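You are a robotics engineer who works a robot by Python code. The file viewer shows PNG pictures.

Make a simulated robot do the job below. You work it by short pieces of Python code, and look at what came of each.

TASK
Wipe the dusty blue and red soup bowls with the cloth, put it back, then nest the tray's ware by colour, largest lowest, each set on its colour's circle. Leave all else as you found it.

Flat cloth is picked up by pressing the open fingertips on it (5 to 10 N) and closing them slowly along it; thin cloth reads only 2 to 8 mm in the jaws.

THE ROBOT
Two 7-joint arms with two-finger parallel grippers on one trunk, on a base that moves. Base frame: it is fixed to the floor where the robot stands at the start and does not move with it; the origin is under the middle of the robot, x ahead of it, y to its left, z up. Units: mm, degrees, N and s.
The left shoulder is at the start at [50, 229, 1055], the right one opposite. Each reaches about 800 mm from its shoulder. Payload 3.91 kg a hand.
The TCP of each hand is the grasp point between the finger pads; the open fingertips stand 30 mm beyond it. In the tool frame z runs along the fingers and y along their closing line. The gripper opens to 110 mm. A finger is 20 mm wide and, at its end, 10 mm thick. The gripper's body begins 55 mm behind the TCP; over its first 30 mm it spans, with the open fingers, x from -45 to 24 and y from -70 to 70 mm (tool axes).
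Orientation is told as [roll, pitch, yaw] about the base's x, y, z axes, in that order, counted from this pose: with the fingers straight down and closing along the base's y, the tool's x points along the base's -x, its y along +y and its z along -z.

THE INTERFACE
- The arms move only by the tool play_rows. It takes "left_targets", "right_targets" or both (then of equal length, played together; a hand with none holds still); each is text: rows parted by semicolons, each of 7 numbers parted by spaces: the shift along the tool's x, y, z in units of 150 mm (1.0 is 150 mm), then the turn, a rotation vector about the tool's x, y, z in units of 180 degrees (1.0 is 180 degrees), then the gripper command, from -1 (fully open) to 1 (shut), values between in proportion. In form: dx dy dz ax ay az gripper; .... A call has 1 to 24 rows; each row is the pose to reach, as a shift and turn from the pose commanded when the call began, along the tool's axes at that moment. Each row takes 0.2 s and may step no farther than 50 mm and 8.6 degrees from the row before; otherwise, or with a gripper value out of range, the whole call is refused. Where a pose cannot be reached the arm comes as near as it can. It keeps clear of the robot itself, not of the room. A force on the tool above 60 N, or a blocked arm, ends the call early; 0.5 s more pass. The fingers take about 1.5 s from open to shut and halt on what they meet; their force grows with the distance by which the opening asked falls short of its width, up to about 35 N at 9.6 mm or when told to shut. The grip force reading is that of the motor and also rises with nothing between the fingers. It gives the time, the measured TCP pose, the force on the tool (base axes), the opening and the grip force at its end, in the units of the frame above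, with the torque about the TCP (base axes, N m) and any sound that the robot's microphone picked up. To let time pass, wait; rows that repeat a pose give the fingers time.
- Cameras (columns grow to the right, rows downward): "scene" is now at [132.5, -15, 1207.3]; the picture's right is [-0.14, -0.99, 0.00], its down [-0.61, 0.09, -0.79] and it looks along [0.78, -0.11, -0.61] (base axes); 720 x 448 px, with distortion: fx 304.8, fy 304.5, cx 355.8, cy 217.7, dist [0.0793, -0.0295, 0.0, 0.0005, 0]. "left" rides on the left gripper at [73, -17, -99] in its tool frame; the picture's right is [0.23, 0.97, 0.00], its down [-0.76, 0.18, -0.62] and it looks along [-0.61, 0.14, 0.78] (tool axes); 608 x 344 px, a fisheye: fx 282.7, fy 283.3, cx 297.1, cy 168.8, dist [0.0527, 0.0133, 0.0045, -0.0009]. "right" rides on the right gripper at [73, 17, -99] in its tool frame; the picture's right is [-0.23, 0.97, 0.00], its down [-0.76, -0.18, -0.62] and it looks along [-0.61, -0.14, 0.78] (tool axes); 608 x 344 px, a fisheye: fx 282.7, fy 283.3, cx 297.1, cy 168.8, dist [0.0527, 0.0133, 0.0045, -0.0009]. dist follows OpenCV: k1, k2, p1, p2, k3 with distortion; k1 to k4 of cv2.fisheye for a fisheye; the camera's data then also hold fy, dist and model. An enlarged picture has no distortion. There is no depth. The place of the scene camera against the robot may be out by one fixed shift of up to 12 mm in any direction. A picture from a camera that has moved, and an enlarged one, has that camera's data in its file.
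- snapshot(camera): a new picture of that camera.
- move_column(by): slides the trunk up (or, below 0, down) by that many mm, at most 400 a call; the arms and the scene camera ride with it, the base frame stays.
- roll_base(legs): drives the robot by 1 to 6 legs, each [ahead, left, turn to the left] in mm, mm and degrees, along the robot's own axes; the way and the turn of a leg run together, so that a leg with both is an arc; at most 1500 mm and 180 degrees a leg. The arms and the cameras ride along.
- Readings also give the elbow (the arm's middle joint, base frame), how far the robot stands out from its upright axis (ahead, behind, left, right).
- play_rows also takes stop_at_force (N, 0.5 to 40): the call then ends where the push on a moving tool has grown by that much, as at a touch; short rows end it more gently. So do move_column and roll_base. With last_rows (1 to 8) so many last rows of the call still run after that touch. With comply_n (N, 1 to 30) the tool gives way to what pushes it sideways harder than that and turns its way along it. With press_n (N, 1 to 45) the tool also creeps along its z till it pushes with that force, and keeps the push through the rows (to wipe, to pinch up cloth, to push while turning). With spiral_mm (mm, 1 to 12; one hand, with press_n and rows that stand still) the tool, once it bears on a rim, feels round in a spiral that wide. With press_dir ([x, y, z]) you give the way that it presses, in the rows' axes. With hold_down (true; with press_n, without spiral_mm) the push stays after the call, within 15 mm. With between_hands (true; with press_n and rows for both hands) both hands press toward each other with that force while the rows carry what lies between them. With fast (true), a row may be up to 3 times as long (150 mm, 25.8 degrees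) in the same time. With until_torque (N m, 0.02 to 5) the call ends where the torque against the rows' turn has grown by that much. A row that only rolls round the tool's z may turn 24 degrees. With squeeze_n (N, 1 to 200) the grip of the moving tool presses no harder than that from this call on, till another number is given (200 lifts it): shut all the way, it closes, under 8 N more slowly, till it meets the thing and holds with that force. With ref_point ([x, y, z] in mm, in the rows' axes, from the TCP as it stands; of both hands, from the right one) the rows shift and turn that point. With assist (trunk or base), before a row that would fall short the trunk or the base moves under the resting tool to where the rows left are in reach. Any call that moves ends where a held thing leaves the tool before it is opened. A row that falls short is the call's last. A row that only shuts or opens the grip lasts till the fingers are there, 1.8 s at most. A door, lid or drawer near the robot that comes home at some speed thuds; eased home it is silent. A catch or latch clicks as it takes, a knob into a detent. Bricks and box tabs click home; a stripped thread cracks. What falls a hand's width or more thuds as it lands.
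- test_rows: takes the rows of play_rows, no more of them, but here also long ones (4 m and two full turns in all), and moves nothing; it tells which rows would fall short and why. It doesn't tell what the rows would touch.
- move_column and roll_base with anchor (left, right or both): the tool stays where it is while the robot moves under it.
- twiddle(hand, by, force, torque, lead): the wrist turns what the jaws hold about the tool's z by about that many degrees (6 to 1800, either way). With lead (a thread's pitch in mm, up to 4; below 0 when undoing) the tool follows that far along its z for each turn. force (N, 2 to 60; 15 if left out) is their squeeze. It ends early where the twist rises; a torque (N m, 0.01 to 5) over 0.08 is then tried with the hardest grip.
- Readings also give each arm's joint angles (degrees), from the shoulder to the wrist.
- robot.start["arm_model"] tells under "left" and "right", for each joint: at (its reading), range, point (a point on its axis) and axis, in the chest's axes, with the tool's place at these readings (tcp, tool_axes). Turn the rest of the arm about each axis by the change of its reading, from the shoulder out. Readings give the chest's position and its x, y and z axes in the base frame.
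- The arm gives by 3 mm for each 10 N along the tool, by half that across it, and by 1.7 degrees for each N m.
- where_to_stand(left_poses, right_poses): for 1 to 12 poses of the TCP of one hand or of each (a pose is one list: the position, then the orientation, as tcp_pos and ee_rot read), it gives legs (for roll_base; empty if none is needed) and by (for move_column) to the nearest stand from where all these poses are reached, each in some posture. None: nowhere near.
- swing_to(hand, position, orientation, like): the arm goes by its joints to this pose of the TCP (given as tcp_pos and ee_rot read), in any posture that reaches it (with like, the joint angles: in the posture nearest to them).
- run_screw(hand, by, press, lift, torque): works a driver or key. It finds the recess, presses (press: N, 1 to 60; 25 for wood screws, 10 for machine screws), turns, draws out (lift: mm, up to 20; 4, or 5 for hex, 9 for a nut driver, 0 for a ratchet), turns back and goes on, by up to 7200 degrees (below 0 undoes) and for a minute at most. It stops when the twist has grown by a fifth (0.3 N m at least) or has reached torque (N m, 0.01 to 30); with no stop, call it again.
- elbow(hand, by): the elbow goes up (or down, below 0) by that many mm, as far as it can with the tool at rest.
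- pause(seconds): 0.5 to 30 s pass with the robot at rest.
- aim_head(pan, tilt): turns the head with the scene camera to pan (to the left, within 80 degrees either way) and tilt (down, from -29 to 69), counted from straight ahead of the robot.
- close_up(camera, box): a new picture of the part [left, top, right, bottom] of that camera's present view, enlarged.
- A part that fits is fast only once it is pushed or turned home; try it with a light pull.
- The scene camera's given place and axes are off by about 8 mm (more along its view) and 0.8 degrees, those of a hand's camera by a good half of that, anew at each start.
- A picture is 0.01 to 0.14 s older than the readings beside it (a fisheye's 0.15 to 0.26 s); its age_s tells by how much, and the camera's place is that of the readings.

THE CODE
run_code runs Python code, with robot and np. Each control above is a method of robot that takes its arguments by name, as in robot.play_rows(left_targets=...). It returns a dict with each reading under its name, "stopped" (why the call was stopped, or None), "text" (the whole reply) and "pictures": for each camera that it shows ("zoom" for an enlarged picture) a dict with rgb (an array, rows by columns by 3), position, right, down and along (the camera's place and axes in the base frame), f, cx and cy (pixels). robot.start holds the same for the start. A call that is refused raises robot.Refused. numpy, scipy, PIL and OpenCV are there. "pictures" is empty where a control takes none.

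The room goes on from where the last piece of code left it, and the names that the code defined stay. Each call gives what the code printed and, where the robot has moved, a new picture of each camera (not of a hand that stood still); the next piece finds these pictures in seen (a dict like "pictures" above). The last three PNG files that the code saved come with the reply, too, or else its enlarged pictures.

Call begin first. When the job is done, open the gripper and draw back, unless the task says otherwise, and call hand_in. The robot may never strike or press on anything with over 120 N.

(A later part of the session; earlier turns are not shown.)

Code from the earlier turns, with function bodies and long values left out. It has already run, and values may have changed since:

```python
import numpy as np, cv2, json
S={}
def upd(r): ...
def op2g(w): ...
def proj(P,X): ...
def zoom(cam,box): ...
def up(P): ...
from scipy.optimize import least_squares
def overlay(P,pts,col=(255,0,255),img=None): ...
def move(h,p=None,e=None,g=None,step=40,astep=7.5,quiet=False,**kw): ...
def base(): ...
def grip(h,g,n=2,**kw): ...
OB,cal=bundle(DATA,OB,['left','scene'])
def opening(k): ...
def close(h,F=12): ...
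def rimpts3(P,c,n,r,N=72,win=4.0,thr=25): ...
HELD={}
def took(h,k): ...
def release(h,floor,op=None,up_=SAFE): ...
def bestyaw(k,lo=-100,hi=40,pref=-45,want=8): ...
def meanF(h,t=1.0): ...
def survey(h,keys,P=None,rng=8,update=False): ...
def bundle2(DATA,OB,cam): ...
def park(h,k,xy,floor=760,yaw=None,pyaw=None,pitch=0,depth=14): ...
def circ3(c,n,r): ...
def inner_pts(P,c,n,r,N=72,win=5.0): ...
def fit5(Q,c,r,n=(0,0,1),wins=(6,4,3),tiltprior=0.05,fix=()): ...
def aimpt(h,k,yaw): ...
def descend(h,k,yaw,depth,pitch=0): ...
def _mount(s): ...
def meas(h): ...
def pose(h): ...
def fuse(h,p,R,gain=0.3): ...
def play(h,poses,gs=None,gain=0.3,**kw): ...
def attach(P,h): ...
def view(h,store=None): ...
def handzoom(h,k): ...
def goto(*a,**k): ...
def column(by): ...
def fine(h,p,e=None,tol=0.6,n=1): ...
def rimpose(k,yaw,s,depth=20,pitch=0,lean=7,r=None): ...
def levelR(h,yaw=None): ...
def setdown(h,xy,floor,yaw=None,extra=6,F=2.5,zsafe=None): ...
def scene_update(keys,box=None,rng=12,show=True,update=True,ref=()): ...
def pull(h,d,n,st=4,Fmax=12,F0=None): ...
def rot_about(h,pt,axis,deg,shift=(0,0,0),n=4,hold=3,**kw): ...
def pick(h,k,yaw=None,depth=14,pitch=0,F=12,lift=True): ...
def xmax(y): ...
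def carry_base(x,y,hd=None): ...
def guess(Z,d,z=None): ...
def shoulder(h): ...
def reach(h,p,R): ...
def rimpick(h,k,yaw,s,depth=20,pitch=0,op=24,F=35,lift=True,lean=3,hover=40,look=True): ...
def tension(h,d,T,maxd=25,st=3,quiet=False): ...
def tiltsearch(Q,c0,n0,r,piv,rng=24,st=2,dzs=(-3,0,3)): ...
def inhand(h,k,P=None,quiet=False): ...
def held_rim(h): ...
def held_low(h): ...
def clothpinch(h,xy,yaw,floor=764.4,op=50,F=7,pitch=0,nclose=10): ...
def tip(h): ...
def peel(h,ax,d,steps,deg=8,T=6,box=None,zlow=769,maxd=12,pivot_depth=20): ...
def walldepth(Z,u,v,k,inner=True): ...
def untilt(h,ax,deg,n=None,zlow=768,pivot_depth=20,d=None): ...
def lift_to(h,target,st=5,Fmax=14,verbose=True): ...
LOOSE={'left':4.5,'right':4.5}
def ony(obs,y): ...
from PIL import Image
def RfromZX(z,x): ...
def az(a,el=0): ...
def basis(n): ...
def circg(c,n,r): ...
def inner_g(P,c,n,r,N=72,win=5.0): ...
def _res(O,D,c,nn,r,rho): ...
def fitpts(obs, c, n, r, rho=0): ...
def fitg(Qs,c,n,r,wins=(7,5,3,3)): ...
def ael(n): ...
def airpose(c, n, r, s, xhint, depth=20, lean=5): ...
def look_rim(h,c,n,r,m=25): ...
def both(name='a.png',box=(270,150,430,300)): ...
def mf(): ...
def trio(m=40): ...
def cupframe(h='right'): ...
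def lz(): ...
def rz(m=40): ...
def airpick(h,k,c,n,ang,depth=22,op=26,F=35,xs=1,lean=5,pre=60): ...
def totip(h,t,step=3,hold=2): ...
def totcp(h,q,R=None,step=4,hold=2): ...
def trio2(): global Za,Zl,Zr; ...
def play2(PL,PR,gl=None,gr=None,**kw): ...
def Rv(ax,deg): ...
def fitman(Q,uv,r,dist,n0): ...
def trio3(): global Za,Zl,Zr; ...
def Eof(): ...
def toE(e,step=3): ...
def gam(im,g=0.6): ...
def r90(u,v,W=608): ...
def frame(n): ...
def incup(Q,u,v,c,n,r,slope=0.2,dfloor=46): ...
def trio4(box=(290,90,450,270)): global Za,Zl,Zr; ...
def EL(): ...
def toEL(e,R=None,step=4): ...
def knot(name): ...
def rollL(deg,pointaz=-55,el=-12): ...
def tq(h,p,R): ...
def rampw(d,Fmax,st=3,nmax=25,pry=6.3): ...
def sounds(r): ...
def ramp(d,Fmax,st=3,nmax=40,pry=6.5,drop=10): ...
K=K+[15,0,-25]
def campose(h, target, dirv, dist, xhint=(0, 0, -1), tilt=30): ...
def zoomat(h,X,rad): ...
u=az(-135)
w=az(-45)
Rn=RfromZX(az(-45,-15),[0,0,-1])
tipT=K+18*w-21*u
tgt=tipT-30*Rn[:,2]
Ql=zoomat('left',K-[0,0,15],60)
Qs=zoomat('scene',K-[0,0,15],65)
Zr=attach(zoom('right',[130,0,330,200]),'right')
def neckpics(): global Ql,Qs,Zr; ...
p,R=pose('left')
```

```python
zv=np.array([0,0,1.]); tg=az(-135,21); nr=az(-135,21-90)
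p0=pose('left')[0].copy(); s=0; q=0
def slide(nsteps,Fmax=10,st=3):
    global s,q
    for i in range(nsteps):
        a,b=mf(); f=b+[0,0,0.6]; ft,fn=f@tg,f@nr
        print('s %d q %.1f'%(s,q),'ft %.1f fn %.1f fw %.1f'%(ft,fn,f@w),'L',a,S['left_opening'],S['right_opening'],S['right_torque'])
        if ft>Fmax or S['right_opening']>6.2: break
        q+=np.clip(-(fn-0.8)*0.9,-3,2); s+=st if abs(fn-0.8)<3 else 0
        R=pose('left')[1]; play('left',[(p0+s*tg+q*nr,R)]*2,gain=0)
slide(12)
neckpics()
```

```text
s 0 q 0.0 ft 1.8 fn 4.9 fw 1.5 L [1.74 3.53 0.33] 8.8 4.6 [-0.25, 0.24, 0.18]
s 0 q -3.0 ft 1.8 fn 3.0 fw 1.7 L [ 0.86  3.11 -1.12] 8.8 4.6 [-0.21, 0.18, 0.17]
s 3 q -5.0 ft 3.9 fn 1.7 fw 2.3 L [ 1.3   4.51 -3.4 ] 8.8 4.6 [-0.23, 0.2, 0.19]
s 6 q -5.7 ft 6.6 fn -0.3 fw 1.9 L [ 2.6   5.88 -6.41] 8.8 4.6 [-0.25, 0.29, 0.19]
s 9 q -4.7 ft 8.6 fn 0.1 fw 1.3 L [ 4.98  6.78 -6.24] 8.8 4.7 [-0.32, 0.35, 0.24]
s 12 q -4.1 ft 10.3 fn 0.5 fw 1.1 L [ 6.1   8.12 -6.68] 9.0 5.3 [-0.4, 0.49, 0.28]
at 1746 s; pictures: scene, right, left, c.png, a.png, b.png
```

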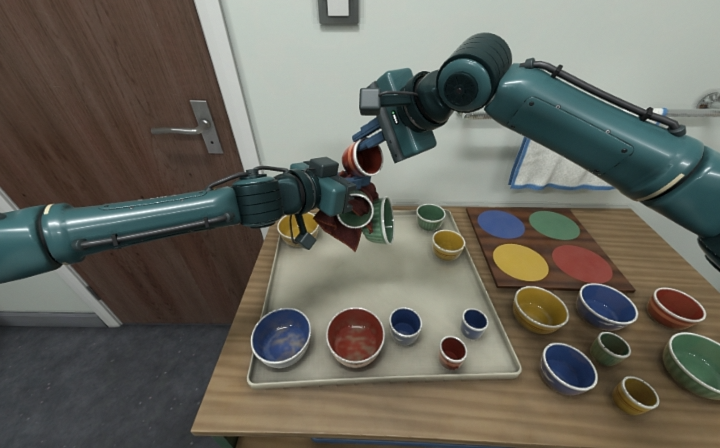

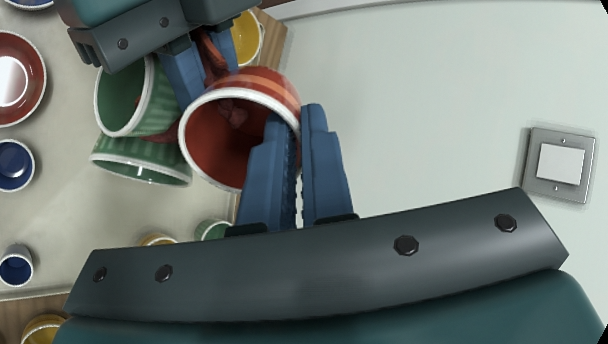

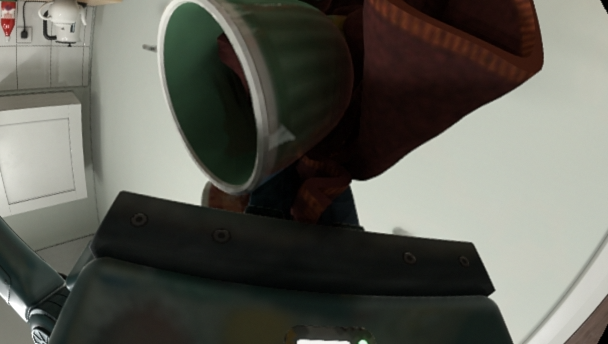

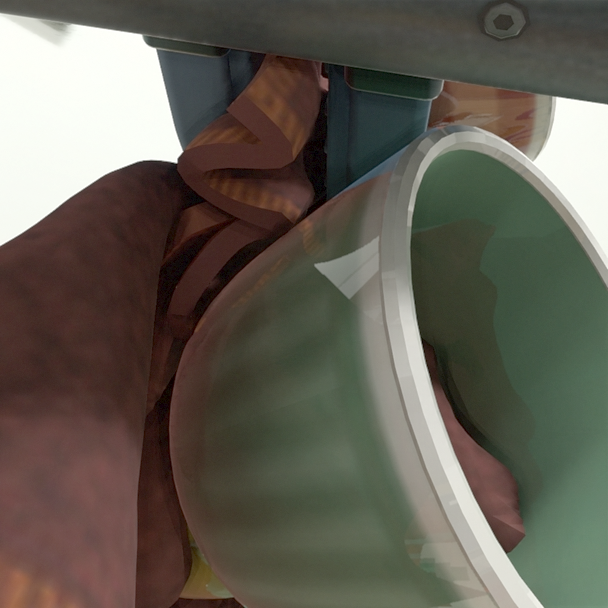

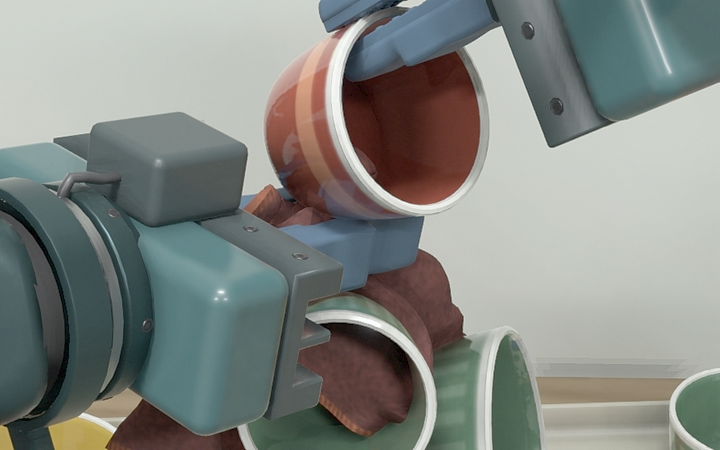

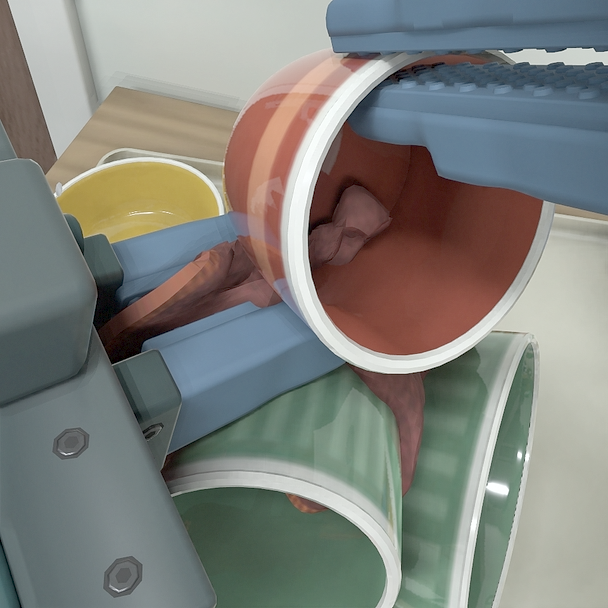

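```python
R=pose('left')[1]; totcp('left',p0-1*tg-2*nr,step=3); print(mf(),S['right_opening'])
c,n=cupframe(); Q=look_rim('right',c,n,30.5,m=12); c2,n2,N,e=fitg([Q],c,n,30.5); print(c2,ael(n2),N,e,c2-c)
p,R=pose('right'); HELD['right']['c']=R.T@(c2-p); HELD['right']['n']=R.T@n2
def fingerpts(h,op=None,P=None):
    p,R=pose(h) if P is None else P; op=S[h+'_opening'] if op is None else op; out=[]
    for sg in (1,-1):
        pts=[(x,sg*(op/2+y),z) for z in np.arange(-40,31,2.5) for x in (-10,0,10) for y in (0,5,10 if z>8 else 15)]
        out.append(p+np.array(pts)@R.T)
    return out
def cupdist(X,c,n,r):
    v=X-c; dep=-v@n; rad=np.linalg.norm(v+np.outer(dep,n),axis=1); ro=r+2.3-0.185*np.clip(dep,0,52)
    return np.maximum(np.maximum((rad-ro)*0.98,dep-52),-dep),dep,rad
for X in fingerpts('left'):
    dd,dep,rad=cupdist(X,c2,n2,30.5); i=dd.argmin(); print('clear %.1f at depth %.1f rad %.1f'%(dd[i],dep[i],rad[i]),'depth range',dep.min().round(0),dep.max().round(0))
print(np.round(pose('left')[1],2))
```

```text
(array([-1.01,  3.17, -0.38]), array([ 0.88, -2.82, -3.3 ])) 4.8
[ 752.12  -71.11 1117.94] [-137.    28.5] 52 0.14561130513658282 [-0.12  0.56  4.28]
clear 3.7 at depth 55.7 rad 26.4 depth range 51.0 81.0
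clear 4.7 at depth 48.9 rad 28.5 depth range 30.0 63.0
[[-0.18  0.71  0.68]
 [ 0.18  0.71 -0.68]
 [-0.97 -0.   -0.26]]
at 1749 s; pictures: scene, right, left, 1937_zoom.png
```

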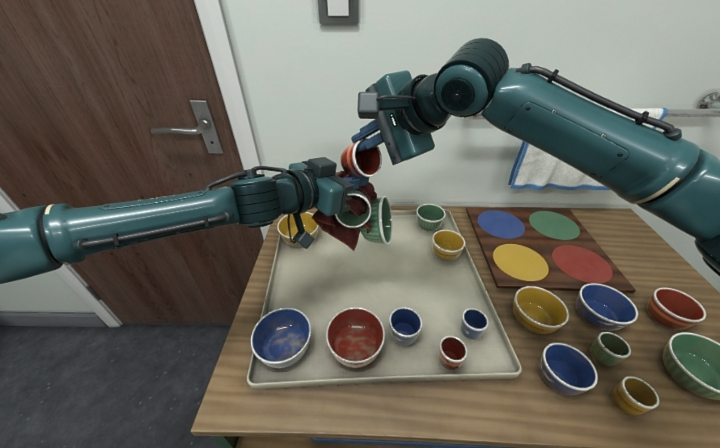

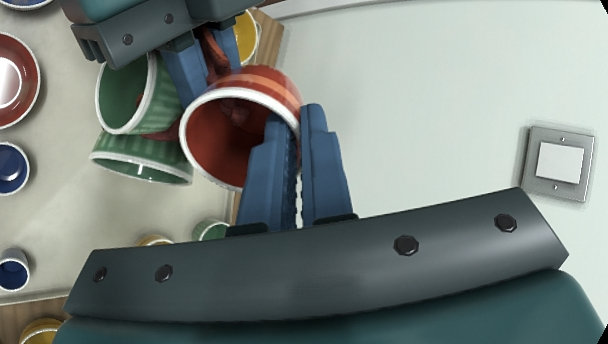

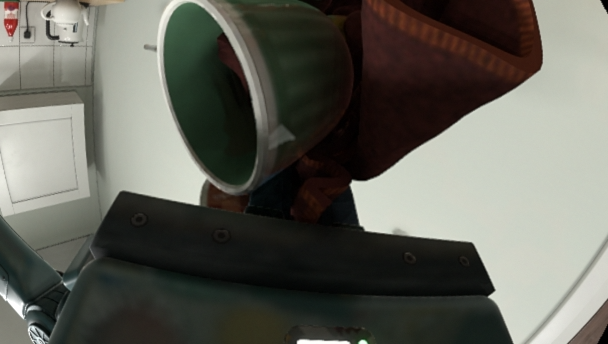

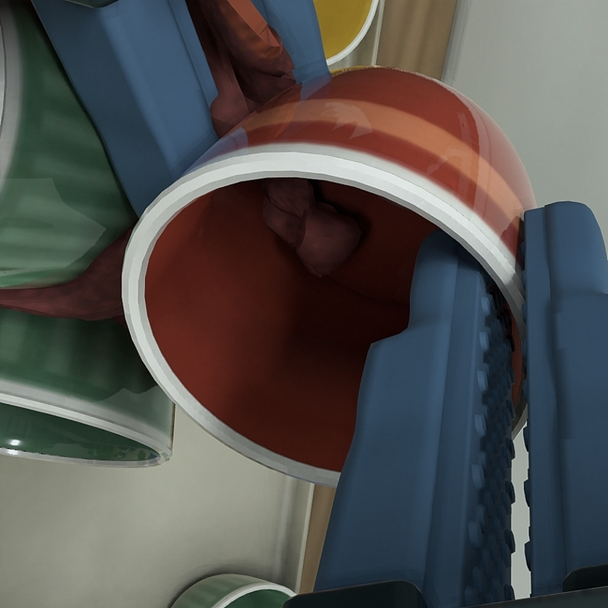

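```python
p,R=pose('left'); piv=p+R@np.array([-10,0,3.])
sg=1 if (Rv(R[:,2],20)@u)[2]>0 else -1
rot_about('left',piv,R[:,2],20*sg,shift=-3*w,n=8,hold=2)
def report():
    c,n=cupframe(); out=[]
    # use measured poses (arms give under load)
    pr,Rr=meas('right'); H=HELD['right']; c=pr+Rr@H['c']; n=Rr@H['n']
    for X in fingerpts('left',P=meas('left')):
        dd,dep,rad=cupdist(X,c,n,OB[H['k']][3]); i=dd.argmin(); out.append('clear %.1f (dep %.0f rad %.1f)'%(dd[i],dep[i],rad[i]))
    p,R=meas('left'); dd,dep,rad=cupdist(np.array([p+R@np.array([-10,0,3.])]),c,n,OB[H['k']][3])
    return ' '.join(out)+' clamp dep %.1f rad %.1f'%(dep[0],rad[0])
tg=az(-136,20); nr=az(-136,-70)
p0=pose('left')[0].copy(); R=pose('left')[1]
for s in range(0,40,3):
    play('left',[(p0+s*tg,R)]*2,gain=0); a,b=mf(); f=b+[0,0,0.6]
    print('s',s,'ft %.1f fn %.1f fw %.1f'%(f@tg,f@nr,f@w),S['left_opening'],S['right_opening'],report())
    if f@tg>9 or S['right_opening']>6: break
neckpics()
```

```text
[767.2, -42.1, 1057.7] [-51.0, -65.6, 8.4] F [-1.3, 1.7, -7.0] other [0.9, -1.5, 2.2] open 8.6 4.7 
s 0 ft 1.2 fn -3.3 fw 1.7 8.6 4.7 clear 6.3 (dep 58 rad 29.7) clear 6.2 (dep 35 rad 32.7) clamp dep 54.6 rad 30.2
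s 3 ft 4.1 fn -3.9 fw 1.1 8.5 4.7 clear 5.4 (dep 57 rad 28.5) clear 4.9 (dep 34 rad 31.5) clamp dep 53.7 rad 28.9
s 6 ft 6.2 fn -3.9 fw 0.8 8.5 4.8 clear 6.0 (dep 58 rad 29.2) clear 6.0 (dep 35 rad 32.5) clamp dep 53.9 rad 29.8
s 9 ft 8.5 fn -4.2 fw 0.5 8.5 4.9 clear 7.2 (dep 56 rad 30.5) clear 6.8 (dep 32 rad 33.8) clamp dep 52.1 rad 31.1
s 12 ft 10.0 fn -4.7 fw 0.5 8.5 5.2 clear 8.0 (dep 60 rad 31.3) clear 8.0 (dep 32 rad 35.1) clamp dep 51.3 rad 32.4
at 1760 s; pictures: scene, right, left, c.png, a.png, b.png
```

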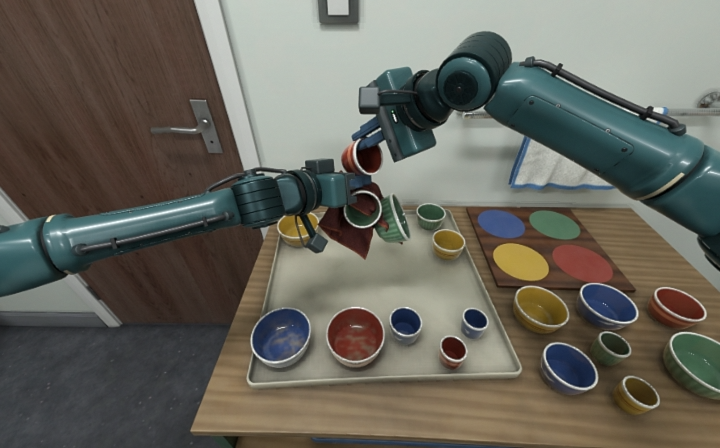

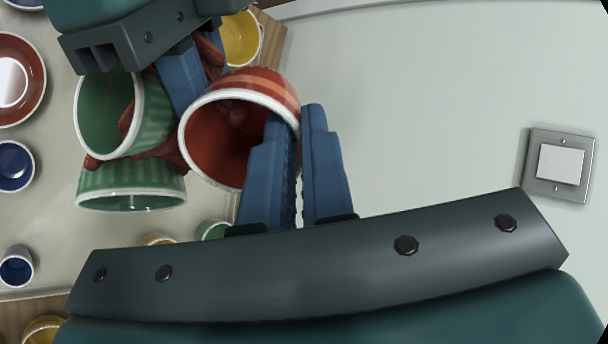

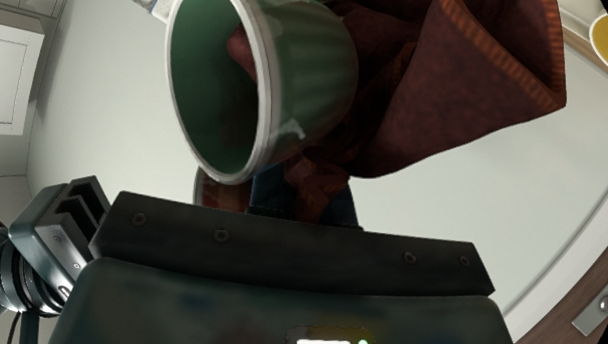

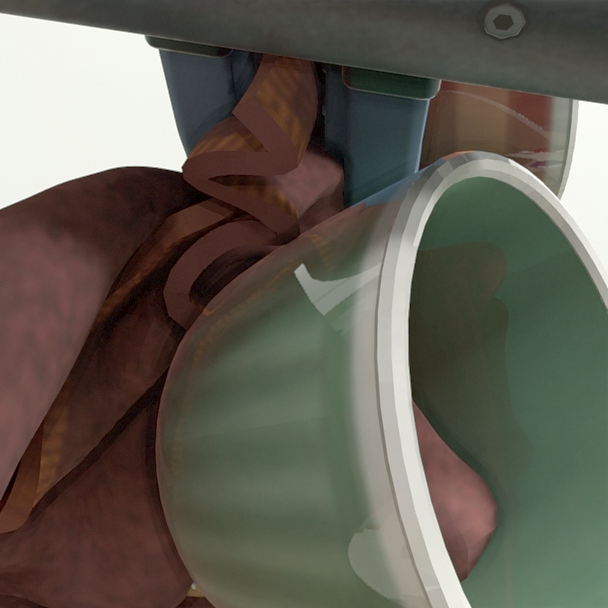

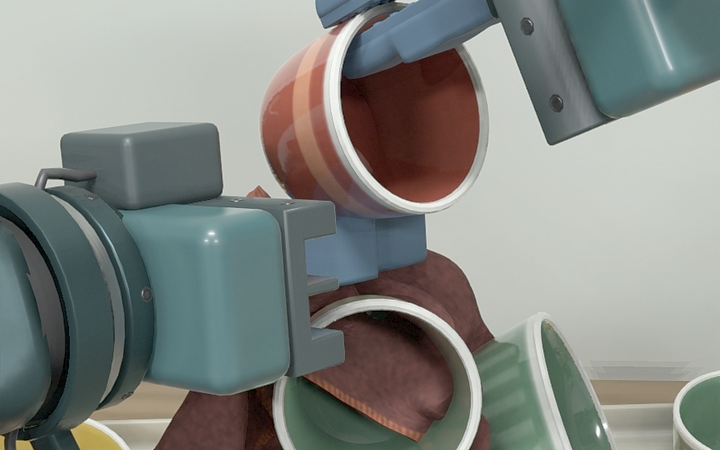

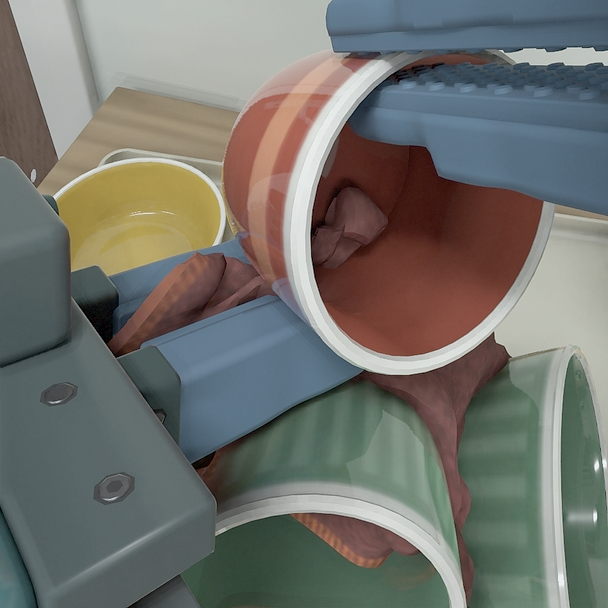

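```python
LOOSE['left']=60; LOOSE['right']=60
def wrench():
    a,b=mf(); tq_=np.array(S['right_torque']); p,R=meas('right'); M=tq_+np.cross(-0.019*R[:,2],b); return b+[0,0,0.6],M,R
def show(tag=''):
    f,M,R=wrench(); print(tag,'ft %.1f fn %.1f fw %.1f'%(f@tg,f@nr,f@w),'pry %.2f piv %.2f spin %.2f'%(M@w,M@R[:,1],M@R[:,2]),S['left_opening'],S['right_opening'],report().split('clamp')[0][:200],'|',report().split('clamp')[1]); return f,M
R=pose('left')[1]; totcp('left',p0,R,step=3); show('start')
for i in range(7):
    p,R=pose('left'); play('left',[(p+4*nr-1.5*tg,R)]*2,gain=0); f,M=show('out')
    if f@nr>14 or abs(M@w)>0.55: break
neckpics()
```

```text
start ft 1.3 fn -3.0 fw 2.2 pry -0.13 piv 0.02 spin -0.14 8.6 4.9 clear 5.3 (dep 57 rad 28.5) clear 4.9 (dep 34 rad 31.5)  |  dep 53.2 rad 29.0
out ft -1.6 fn -0.3 fw 1.7 pry -0.07 piv -0.05 spin -0.13 8.6 4.8 clear 6.0 (dep 58 rad 29.3) clear 5.9 (dep 34 rad 32.4)  |  dep 53.7 rad 29.8
out ft -2.7 fn 1.7 fw 3.1 pry -0.07 piv -0.03 spin -0.18 8.6 4.8 clear 6.1 (dep 58 rad 29.4) clear 6.0 (dep 34 rad 32.7)  |  dep 53.2 rad 30.0
out ft -3.8 fn 5.3 fw 2.6 pry -0.08 piv -0.05 spin -0.20 8.6 4.8 clear 5.8 (dep 58 rad 29.0) clear 5.3 (dep 35 rad 31.7)  |  dep 54.4 rad 28.9
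out ft -5.2 fn 8.1 fw 2.3 pry -0.07 piv -0.10 spin -0.21 8.6 4.8 clear 6.3 (dep 58 rad 29.7) clear 5.6 (dep 36 rad 32.0)  |  dep 55.0 rad 29.0
out ft -6.6 fn 11.0 fw 2.0 pry 0.00 piv -0.07 spin -0.18 8.6 4.8 clear 6.2 (dep 58 rad 29.3) clear 5.7 (dep 35 rad 32.1)  |  dep 54.8 rad 29.1
out ft -7.3 fn 13.8 fw 2.1 pry -0.06 piv -0.04 spin -0.20 8.6 4.8 clear 7.7 (dep 58 rad 31.0) clear 8.1 (dep 34 rad 34.8)  |  dep 53.3 rad 31.7
out ft -8.8 fn 16.8 fw 2.2 pry -0.04 piv -0.09 spin -0.19 8.6 4.8 clear 6.3 (dep 57 rad 29.7) clear 6.8 (dep 33 rad 33.6)  |  dep 52.6 rad 30.4
at 1776 s; pictures: scene, right, left, c.png, a.png, b.png
```

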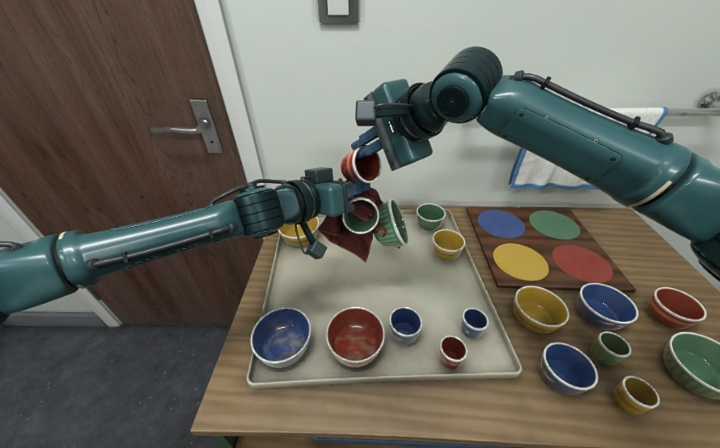

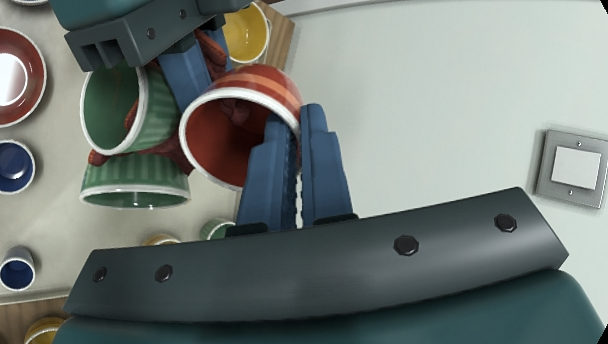

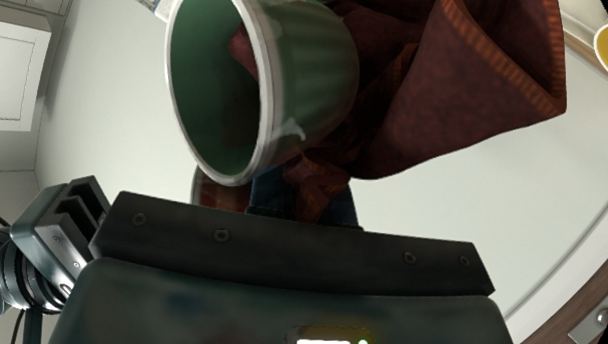

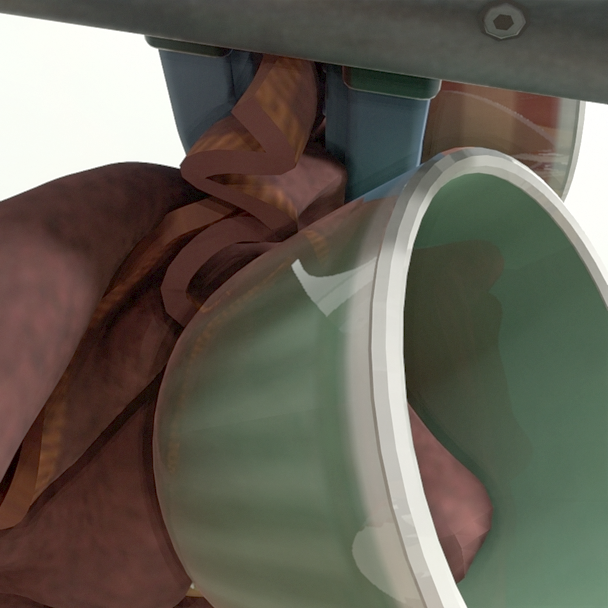

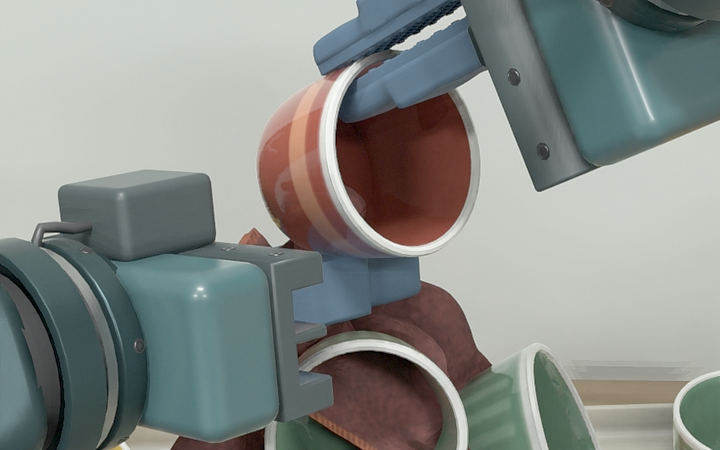

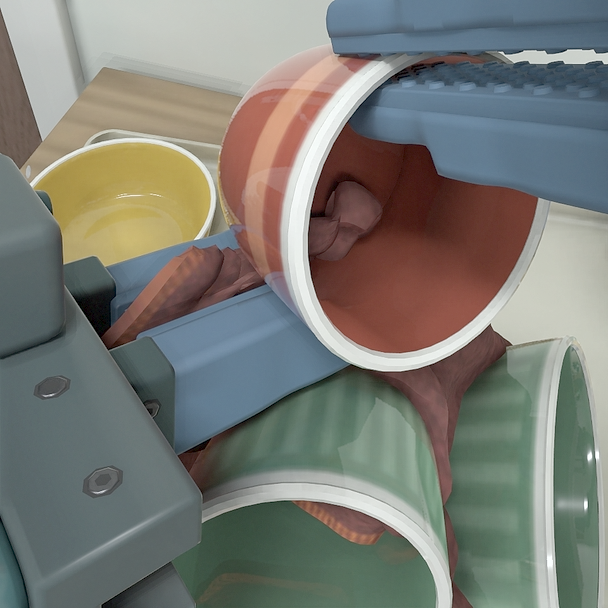

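```python
tot=0
for i in range(10):
    p,R=pose('left'); piv=p+R@np.array([-15,-7,3.]); Q=Rv(R[:,2],5*sg)
    play('left',[(piv+Q@(p-piv),Q@R)]*2,gain=0); tot+=5; f,M=show('roll %d'%tot)
    if M@w<-0.62 or S['right_opening']>5.8 or S['left_opening']<5: break
print(S['left_joint angles'])
neckpics()
```

```text
roll 5 ft -9.3 fn 16.7 fw 3.0 pry -0.13 piv -0.09 spin -0.22 8.6 4.8 clear 7.4 (dep 58 rad 30.8) clear 6.1 (dep 34 rad 32.8)  |  dep 53.5 rad 31.1
roll 10 ft -8.9 fn 16.7 fw 2.8 pry -0.22 piv -0.04 spin -0.08 8.5 4.9 clear 8.8 (dep 57 rad 32.1) clear 5.6 (dep 34 rad 32.3)  |  dep 53.2 rad 32.2
roll 15 ft -8.2 fn 16.1 fw 3.1 pry -0.27 piv -0.04 spin -0.06 8.3 4.9 clear 8.9 (dep 58 rad 32.3) clear 3.9 (dep 35 rad 30.4)  |  dep 53.9 rad 31.9
roll 20 ft -9.1 fn 15.1 fw 3.5 pry -0.38 piv -0.08 spin -0.01 8.3 4.9 clear 10.4 (dep 56 rad 33.8) clear 3.4 (dep 33 rad 30.2)  |  dep 51.9 rad 33.1
roll 25 ft -9.5 fn 14.6 fw 3.1 pry -0.44 piv -0.04 spin 0.10 8.3 4.9 clear 10.4 (dep 57 rad 33.8) clear 1.7 (dep 34 rad 28.3)  |  dep 52.8 rad 32.8
roll 30 ft -10.4 fn 13.7 fw 3.8 pry -0.56 piv -0.09 spin 0.19 8.3 4.9 clear 14.0 (dep 59 rad 37.5) clear 4.0 (dep 36 rad 30.2)  |  dep 54.5 rad 36.2
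roll 35 ft -10.6 fn 13.0 fw 4.2 pry -0.52 piv -0.07 spin 0.19 8.3 5.3 clear 14.5 (dep 57 rad 38.0) clear 2.6 (dep 35 rad 29.0)  |  dep 52.5 rad 36.5
roll 40 ft -10.4 fn 12.4 fw 4.7 pry -0.47 piv -0.01 spin 0.30 8.2 5.1 clear 16.1 (dep 57 rad 39.6) clear 2.5 (dep 36 rad 28.7)  |  dep 52.4 rad 37.9
roll 45 ft -11.4 fn 12.1 fw 5.1 pry -0.50 piv -0.02 spin 0.41 8.3 5.1 clear 15.9 (dep 55 rad 39.4) clear 0.5 (dep 35 rad 26.8)  |  dep 51.3 rad 37.3
roll 50 ft -12.0 fn 10.7 fw 5.6 pry -0.54 piv -0.04 spin 0.36 8.2 5.0 clear 17.5 (dep 55 rad 41.1) clear 0.8 (dep 36 rad 26.8)  |  dep 51.5 rad 38.6
[54.1, 30.5, -65.5, 95.4, 27.2, -22.3, 100.6]
at 1794 s; pictures: scene, left, c.png, a.png, b.png
```

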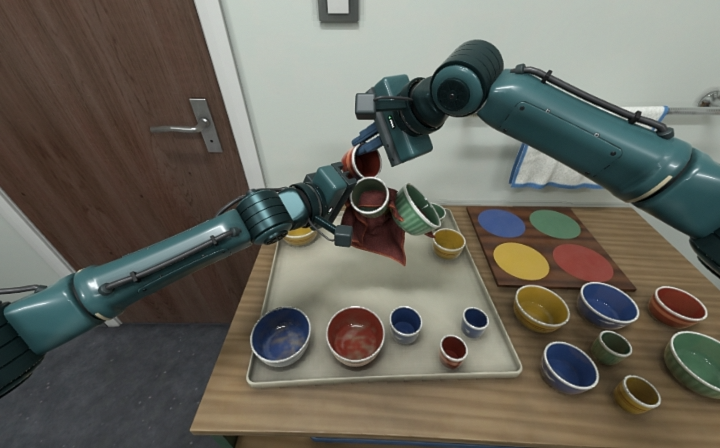

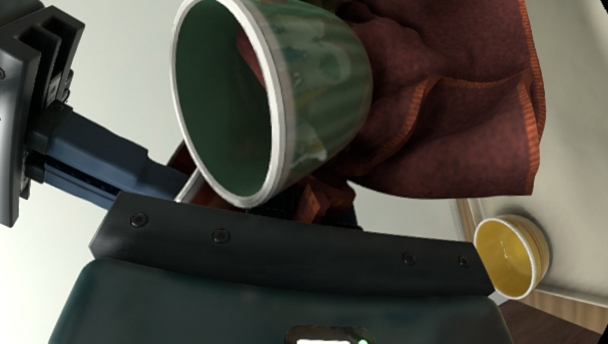

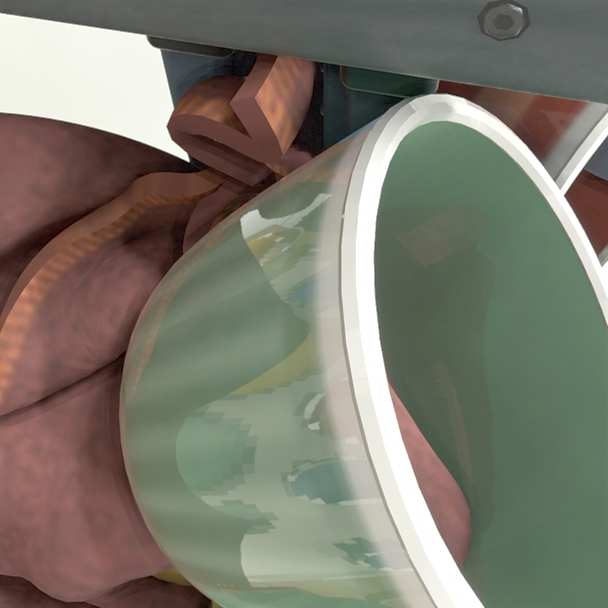

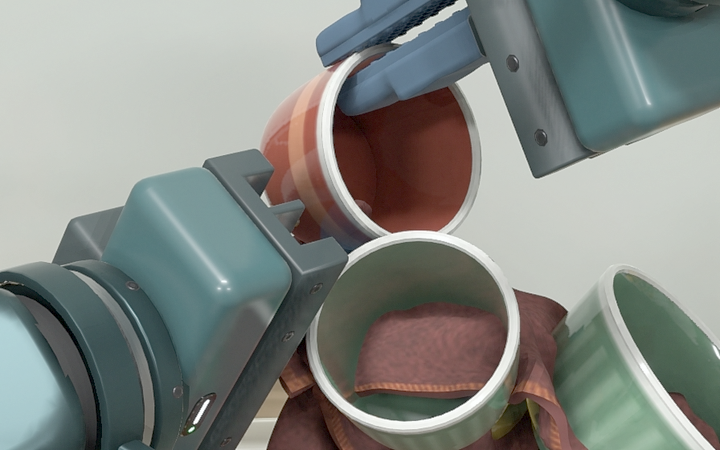

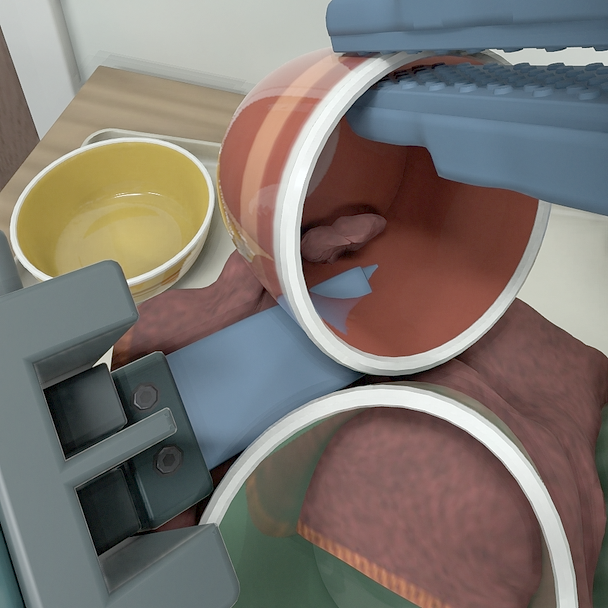

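```python
for i in range(7):
    p,R=pose('left'); piv=p+R@np.array([-15,-7,3.]); Q=Rv(R[:,2],-5*sg)
    play('left',[(piv+Q@(p-piv),Q@R)]*1,gain=0); tot-=5
def relax(nit=4,tol=0.8):
    for i in range(nit):
        f,M,R_=wrench()
        if np.linalg.norm(f)<tol: break
        p,R=pose('left'); dlt=-f*1.2; dlt*=min(1,15/np.linalg.norm(dlt)); totcp('left',p+dlt,R,step=4)
    return show('relaxed')
relax()
grip('right',op2g(12),n=3); 
p,R=pose('right'); move('right',p+R[:,2]*15,R,step=3,stop_at_force=3)
close('right',200)
c,n=cupframe(); c=c-15*R[:,2]
upd(robot.pause(seconds=0.5)); Q=look_rim('right',c,n,30.5,m=12); c2,n2,N,e=fitg([Q],c,n,30.5); print(c2,ael(n2),N,e,c2-c)
p,R=pose('right'); HELD['right']['c']=R.T@(c2-p); HELD['right']['n']=R.T@n2; print(HELD['right']['c'],HELD['right']['n'])
show('deep')
neckpics()
```

```text
relaxed ft -1.1 fn 0.6 fw 0.7 pry -0.16 piv 0.06 spin 0.08 7.4 4.8 clear 10.9 (dep 57 rad 34.4) clear 5.1 (dep 35 rad 31.6)  |  dep 53.8 rad 33.9
right p=[764.8, -63.2, 1141.4] rot=[51.8, 3.9, -48.4] F=[0.9, -1.0, 2.0] open=12.0 gf=1.1 STOPPED: stopped in row 4 (right hand): the force on the tool changed by as much as was asked; the commanded pose now lies on the row's line, as far along as the tool got
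right p=[765.4, -64.6, 1141.1] rot=[51.2, 3.6, -48.5] F=[0.8, -3.8, 1.9] open=6.9 gf=23.3
[ 747.65  -68.27 1122.03] [151.1  32.1] 45 0.2752222241655473 [-0.2   7.98 -2.57]
[  6.72 -25.47  -0.31] [ 0.83  0.2  -0.52]
deep ft 3.5 fn -1.8 fw 3.8 pry -0.22 piv -0.09 spin -0.22 7.4 6.8 clear 30.2 (dep 65 rad 54.0) clear 16.7 (dep 59 rad 40.3)  |  dep 39.0 rad 60.9
at 1812 s; pictures: scene, right, left, c.png, a.png, b.png
```

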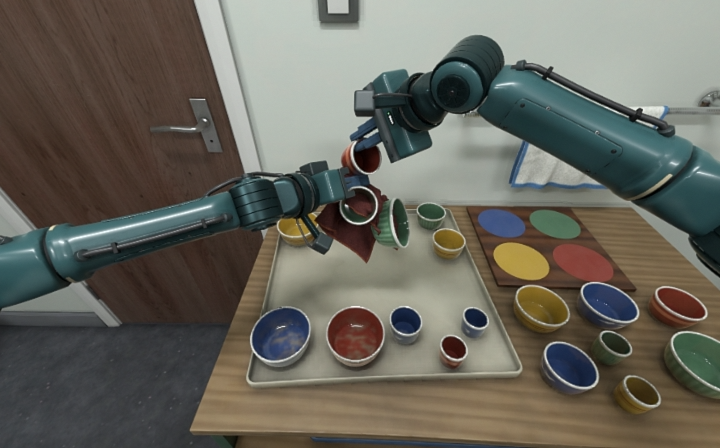

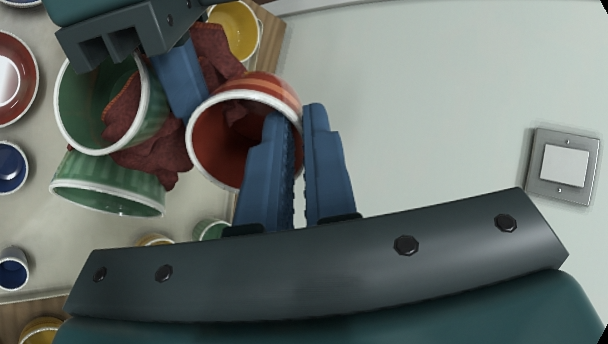

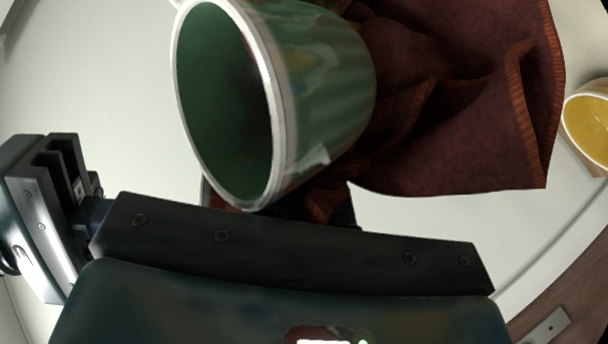

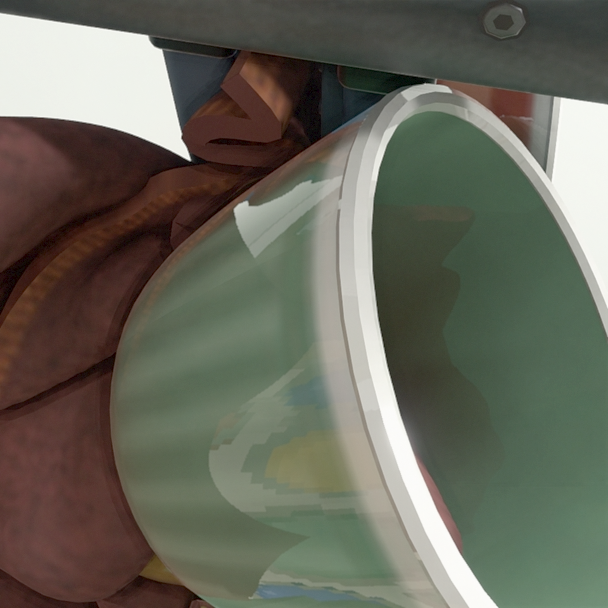

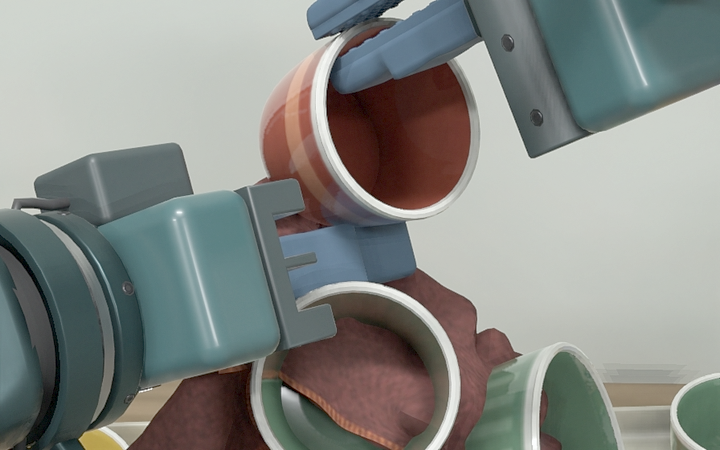

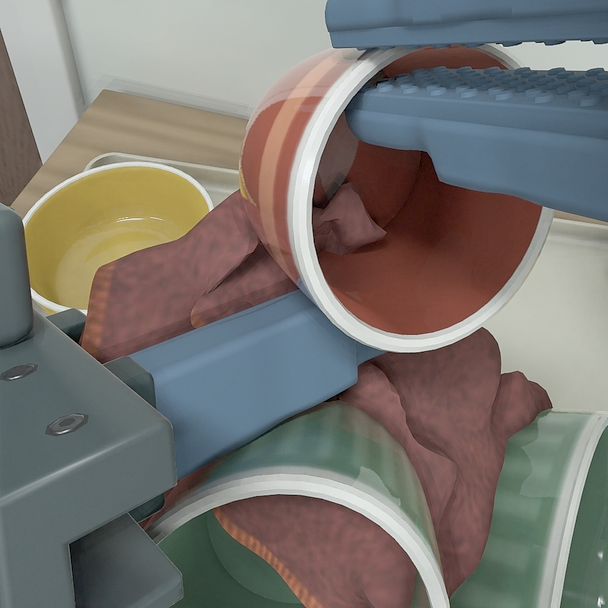

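```python
LOOSE['right']=4.5
grip('right',op2g(22),n=3); p,R=pose('right'); move('right',p-R[:,2]*38,R,step=5)
upd(robot.pause(seconds=2))
Q=look_rim('right',np.array([752,-71,1118.]),az(-136,30),30.5,m=22); Image.fromarray(gam(np.rot90(Q['rgb'],1))).save('b.png')
c2,n2,N,e=fitg([Q],np.array([752,-71,1118.]),az(-136,30),30.5,wins=(10,7,5,3,3)); print(c2,ael(n2),N,e)
Image.fromarray(gam(np.rot90(overlay(Q,circg(c2,n2,30.5)),1))).save('b.png')
```

```text
right p=[743.1, -85.6, 1163.9] rot=[51.7, 4.1, -48.4] F=[-0.7, 0.2, 0.3] open=21.6 gf=0.1
[ 750.39  -71.48 1130.88] [-118.7   28.8] 42 0.2983737204828928
at 1818 s; pictures: scene, right, b.png
```

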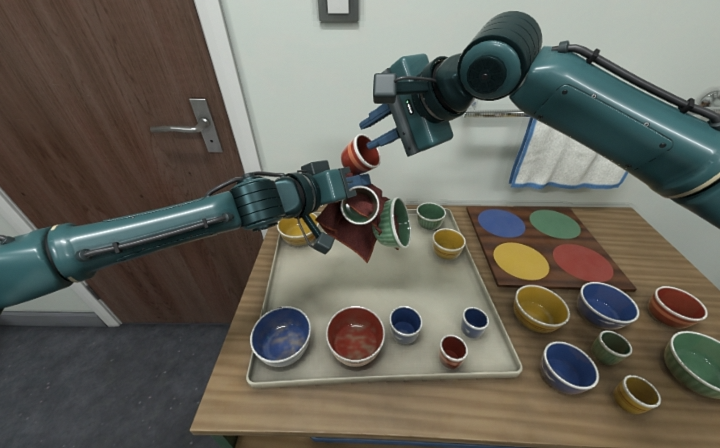

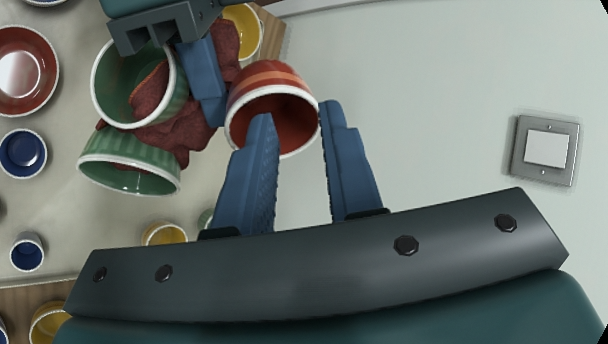

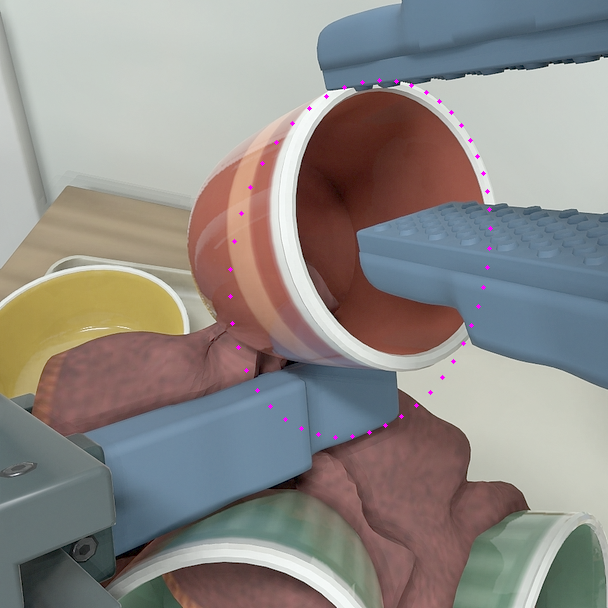

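```python
uv=[r90(*x) for x in [(375,87),(312,118),(287,180),(290,260),(330,330),(400,363),(455,340),(487,190),(445,110)]]
c2,n2=fitman(Q,uv,30.5,150,az(-125,45))
Image.fromarray(gam(np.rot90(overlay(Q,circg(c2,n2,30.5)),1))).save('b.png')
p,R=meas('left'); kn=p+R@np.array([-18,0,3.])-c2; upv,side=frame(n2); print('knot azimuth',np.degrees(np.arctan2(kn@side,kn@upv)),'depth',-kn@n2)
```

```text
[ 680.67  -85.91 1252.69] [-125.   45.] 0 9
knot azimuth 142.48914370482717 depth 194.99904274794577
at 1818 s; pictures: b.png
```

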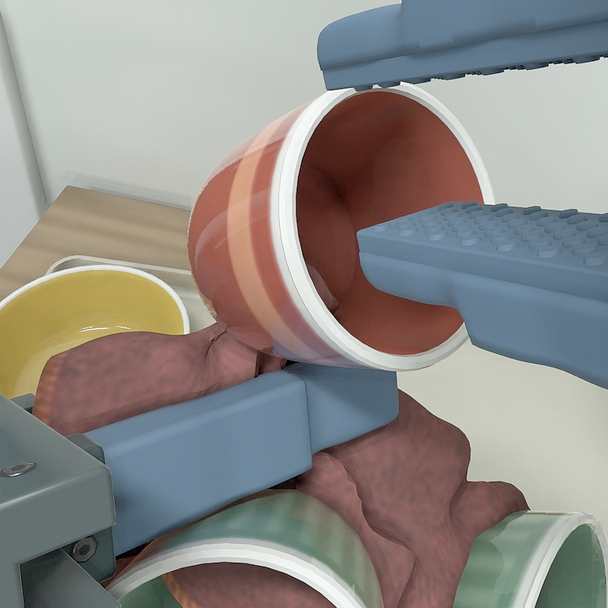

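```python
from scipy.spatial import cKDTree
def fitpix(obs,c,n,r):
    n0,a,b=basis(n); th=np.linspace(0,2*np.pi,720)
    def res(q):
        nn,a_,b_=basis(n0+q[3]*a+q[4]*b); X=q[:3]+r*(np.outer(np.cos(th),a_)+np.outer(np.sin(th),b_))
        return np.concatenate([cKDTree(proj(Q_,X)).query(np.array(uv_,float))[0] for Q_,uv_ in obs]+[0.02*(q[:3]-c)])
    s=least_squares(res,np.array([*c,0,0.]),diff_step=None,x_scale=[1,1,1,.02,.02],jac='3-point'); q=s.x; nn=n0+q[3]*a+q[4]*b
    return q[:3],nn/np.linalg.norm(nn),float(np.mean(abs(s.fun[:-3])))
c2,n2,e=fitpix([(Q,uv)],np.array([760,-65,1132.]),az(-125,45),30.5); print(c2,ael(n2),e)
c2,n2,N,e=fitg([Q],c2,n2,30.5,wins=(4,3,3)); print(c2,ael(n2),N,e)
Image.fromarray(gam(np.rot90(overlay(Q,circg(c2,n2,30.5)),1))).save('b.png')
p,R=meas('left'); kn=p+R@np.array([-18,0,3.])-c2; upv,side=frame(n2); print('knot azimuth',np.degrees(np.arctan2(kn@side,kn@upv)),'depth',-kn@n2)
```

```text
[ 782.14  -71.33 1108.13] [-114.1   42.2] 1.0418273010979828
[ 779.07  -71.78 1111.77] [-111.9   42.7] 59 0.04536097411090134
knot azimuth -136.00790091968437 depth 49.538045612785574
at 1818 s; pictures: b.png
```

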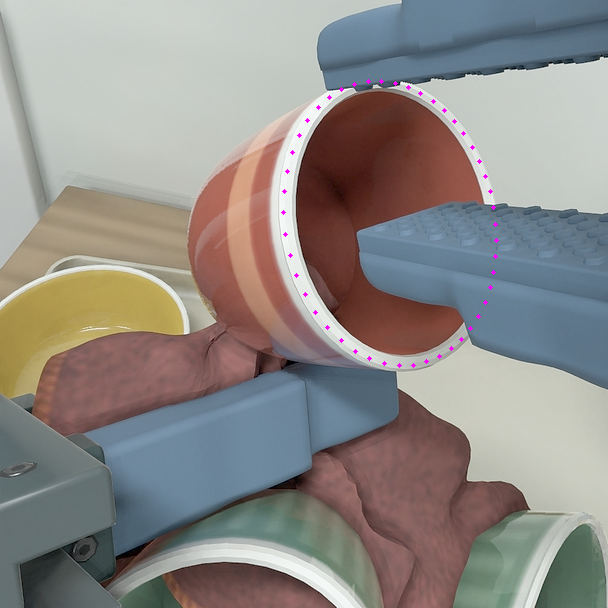

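```python
p,R=pose('right'); move('right',p-R[:,2]*15,R,step=8)
cR4,nR4=airpick('right','R4',c2,n2,35,depth=35,xs=-1,pre=55,lean=8,op=22)
print(S['right_joint angles']); show('deep'); print(HELD['right']['c'],HELD['right']['n'])
neckpics()
```

```text
right p=[733.8, -92.2, 1173.5] rot=[51.7, 4.1, -48.4] F=[-0.1, -0.4, 0.2] open=21.6 gf=0.1
target [ 802.24  -59.5  1126.19] [ 33.63  24.94 -47.26] reach 566
[ 781.36  -71.68 1111.84] [-111.1   42.8] 62 0.04545667321756386
[ 780.62  -72.01 1111.78] [-111.3   42.9] 60 0.049741342169604685
right p=[802.8, -58.4, 1127.2] rot=[33.0, 24.9, -46.8] F=[-2.5, -0.8, -0.1] open=5.0 gf=34.7
[83.0, 10.9, -59.9, 50.3, 92.2, -76.3, 88.9]
deep ft 2.5 fn 0.3 fw -0.5 pry -0.13 piv -0.04 spin 0.01 7.3 5.0 clear 2.0 (dep 54 rad 25.2) clear 2.4 (dep 47 rad 26.6)  |  dep 51.3 rad 26.5
[ -0.85 -30.19  -0.66] [ 0.   -0.14 -0.99]
at 1826 s; pictures: scene, right, c.png, a.png, b.png
```

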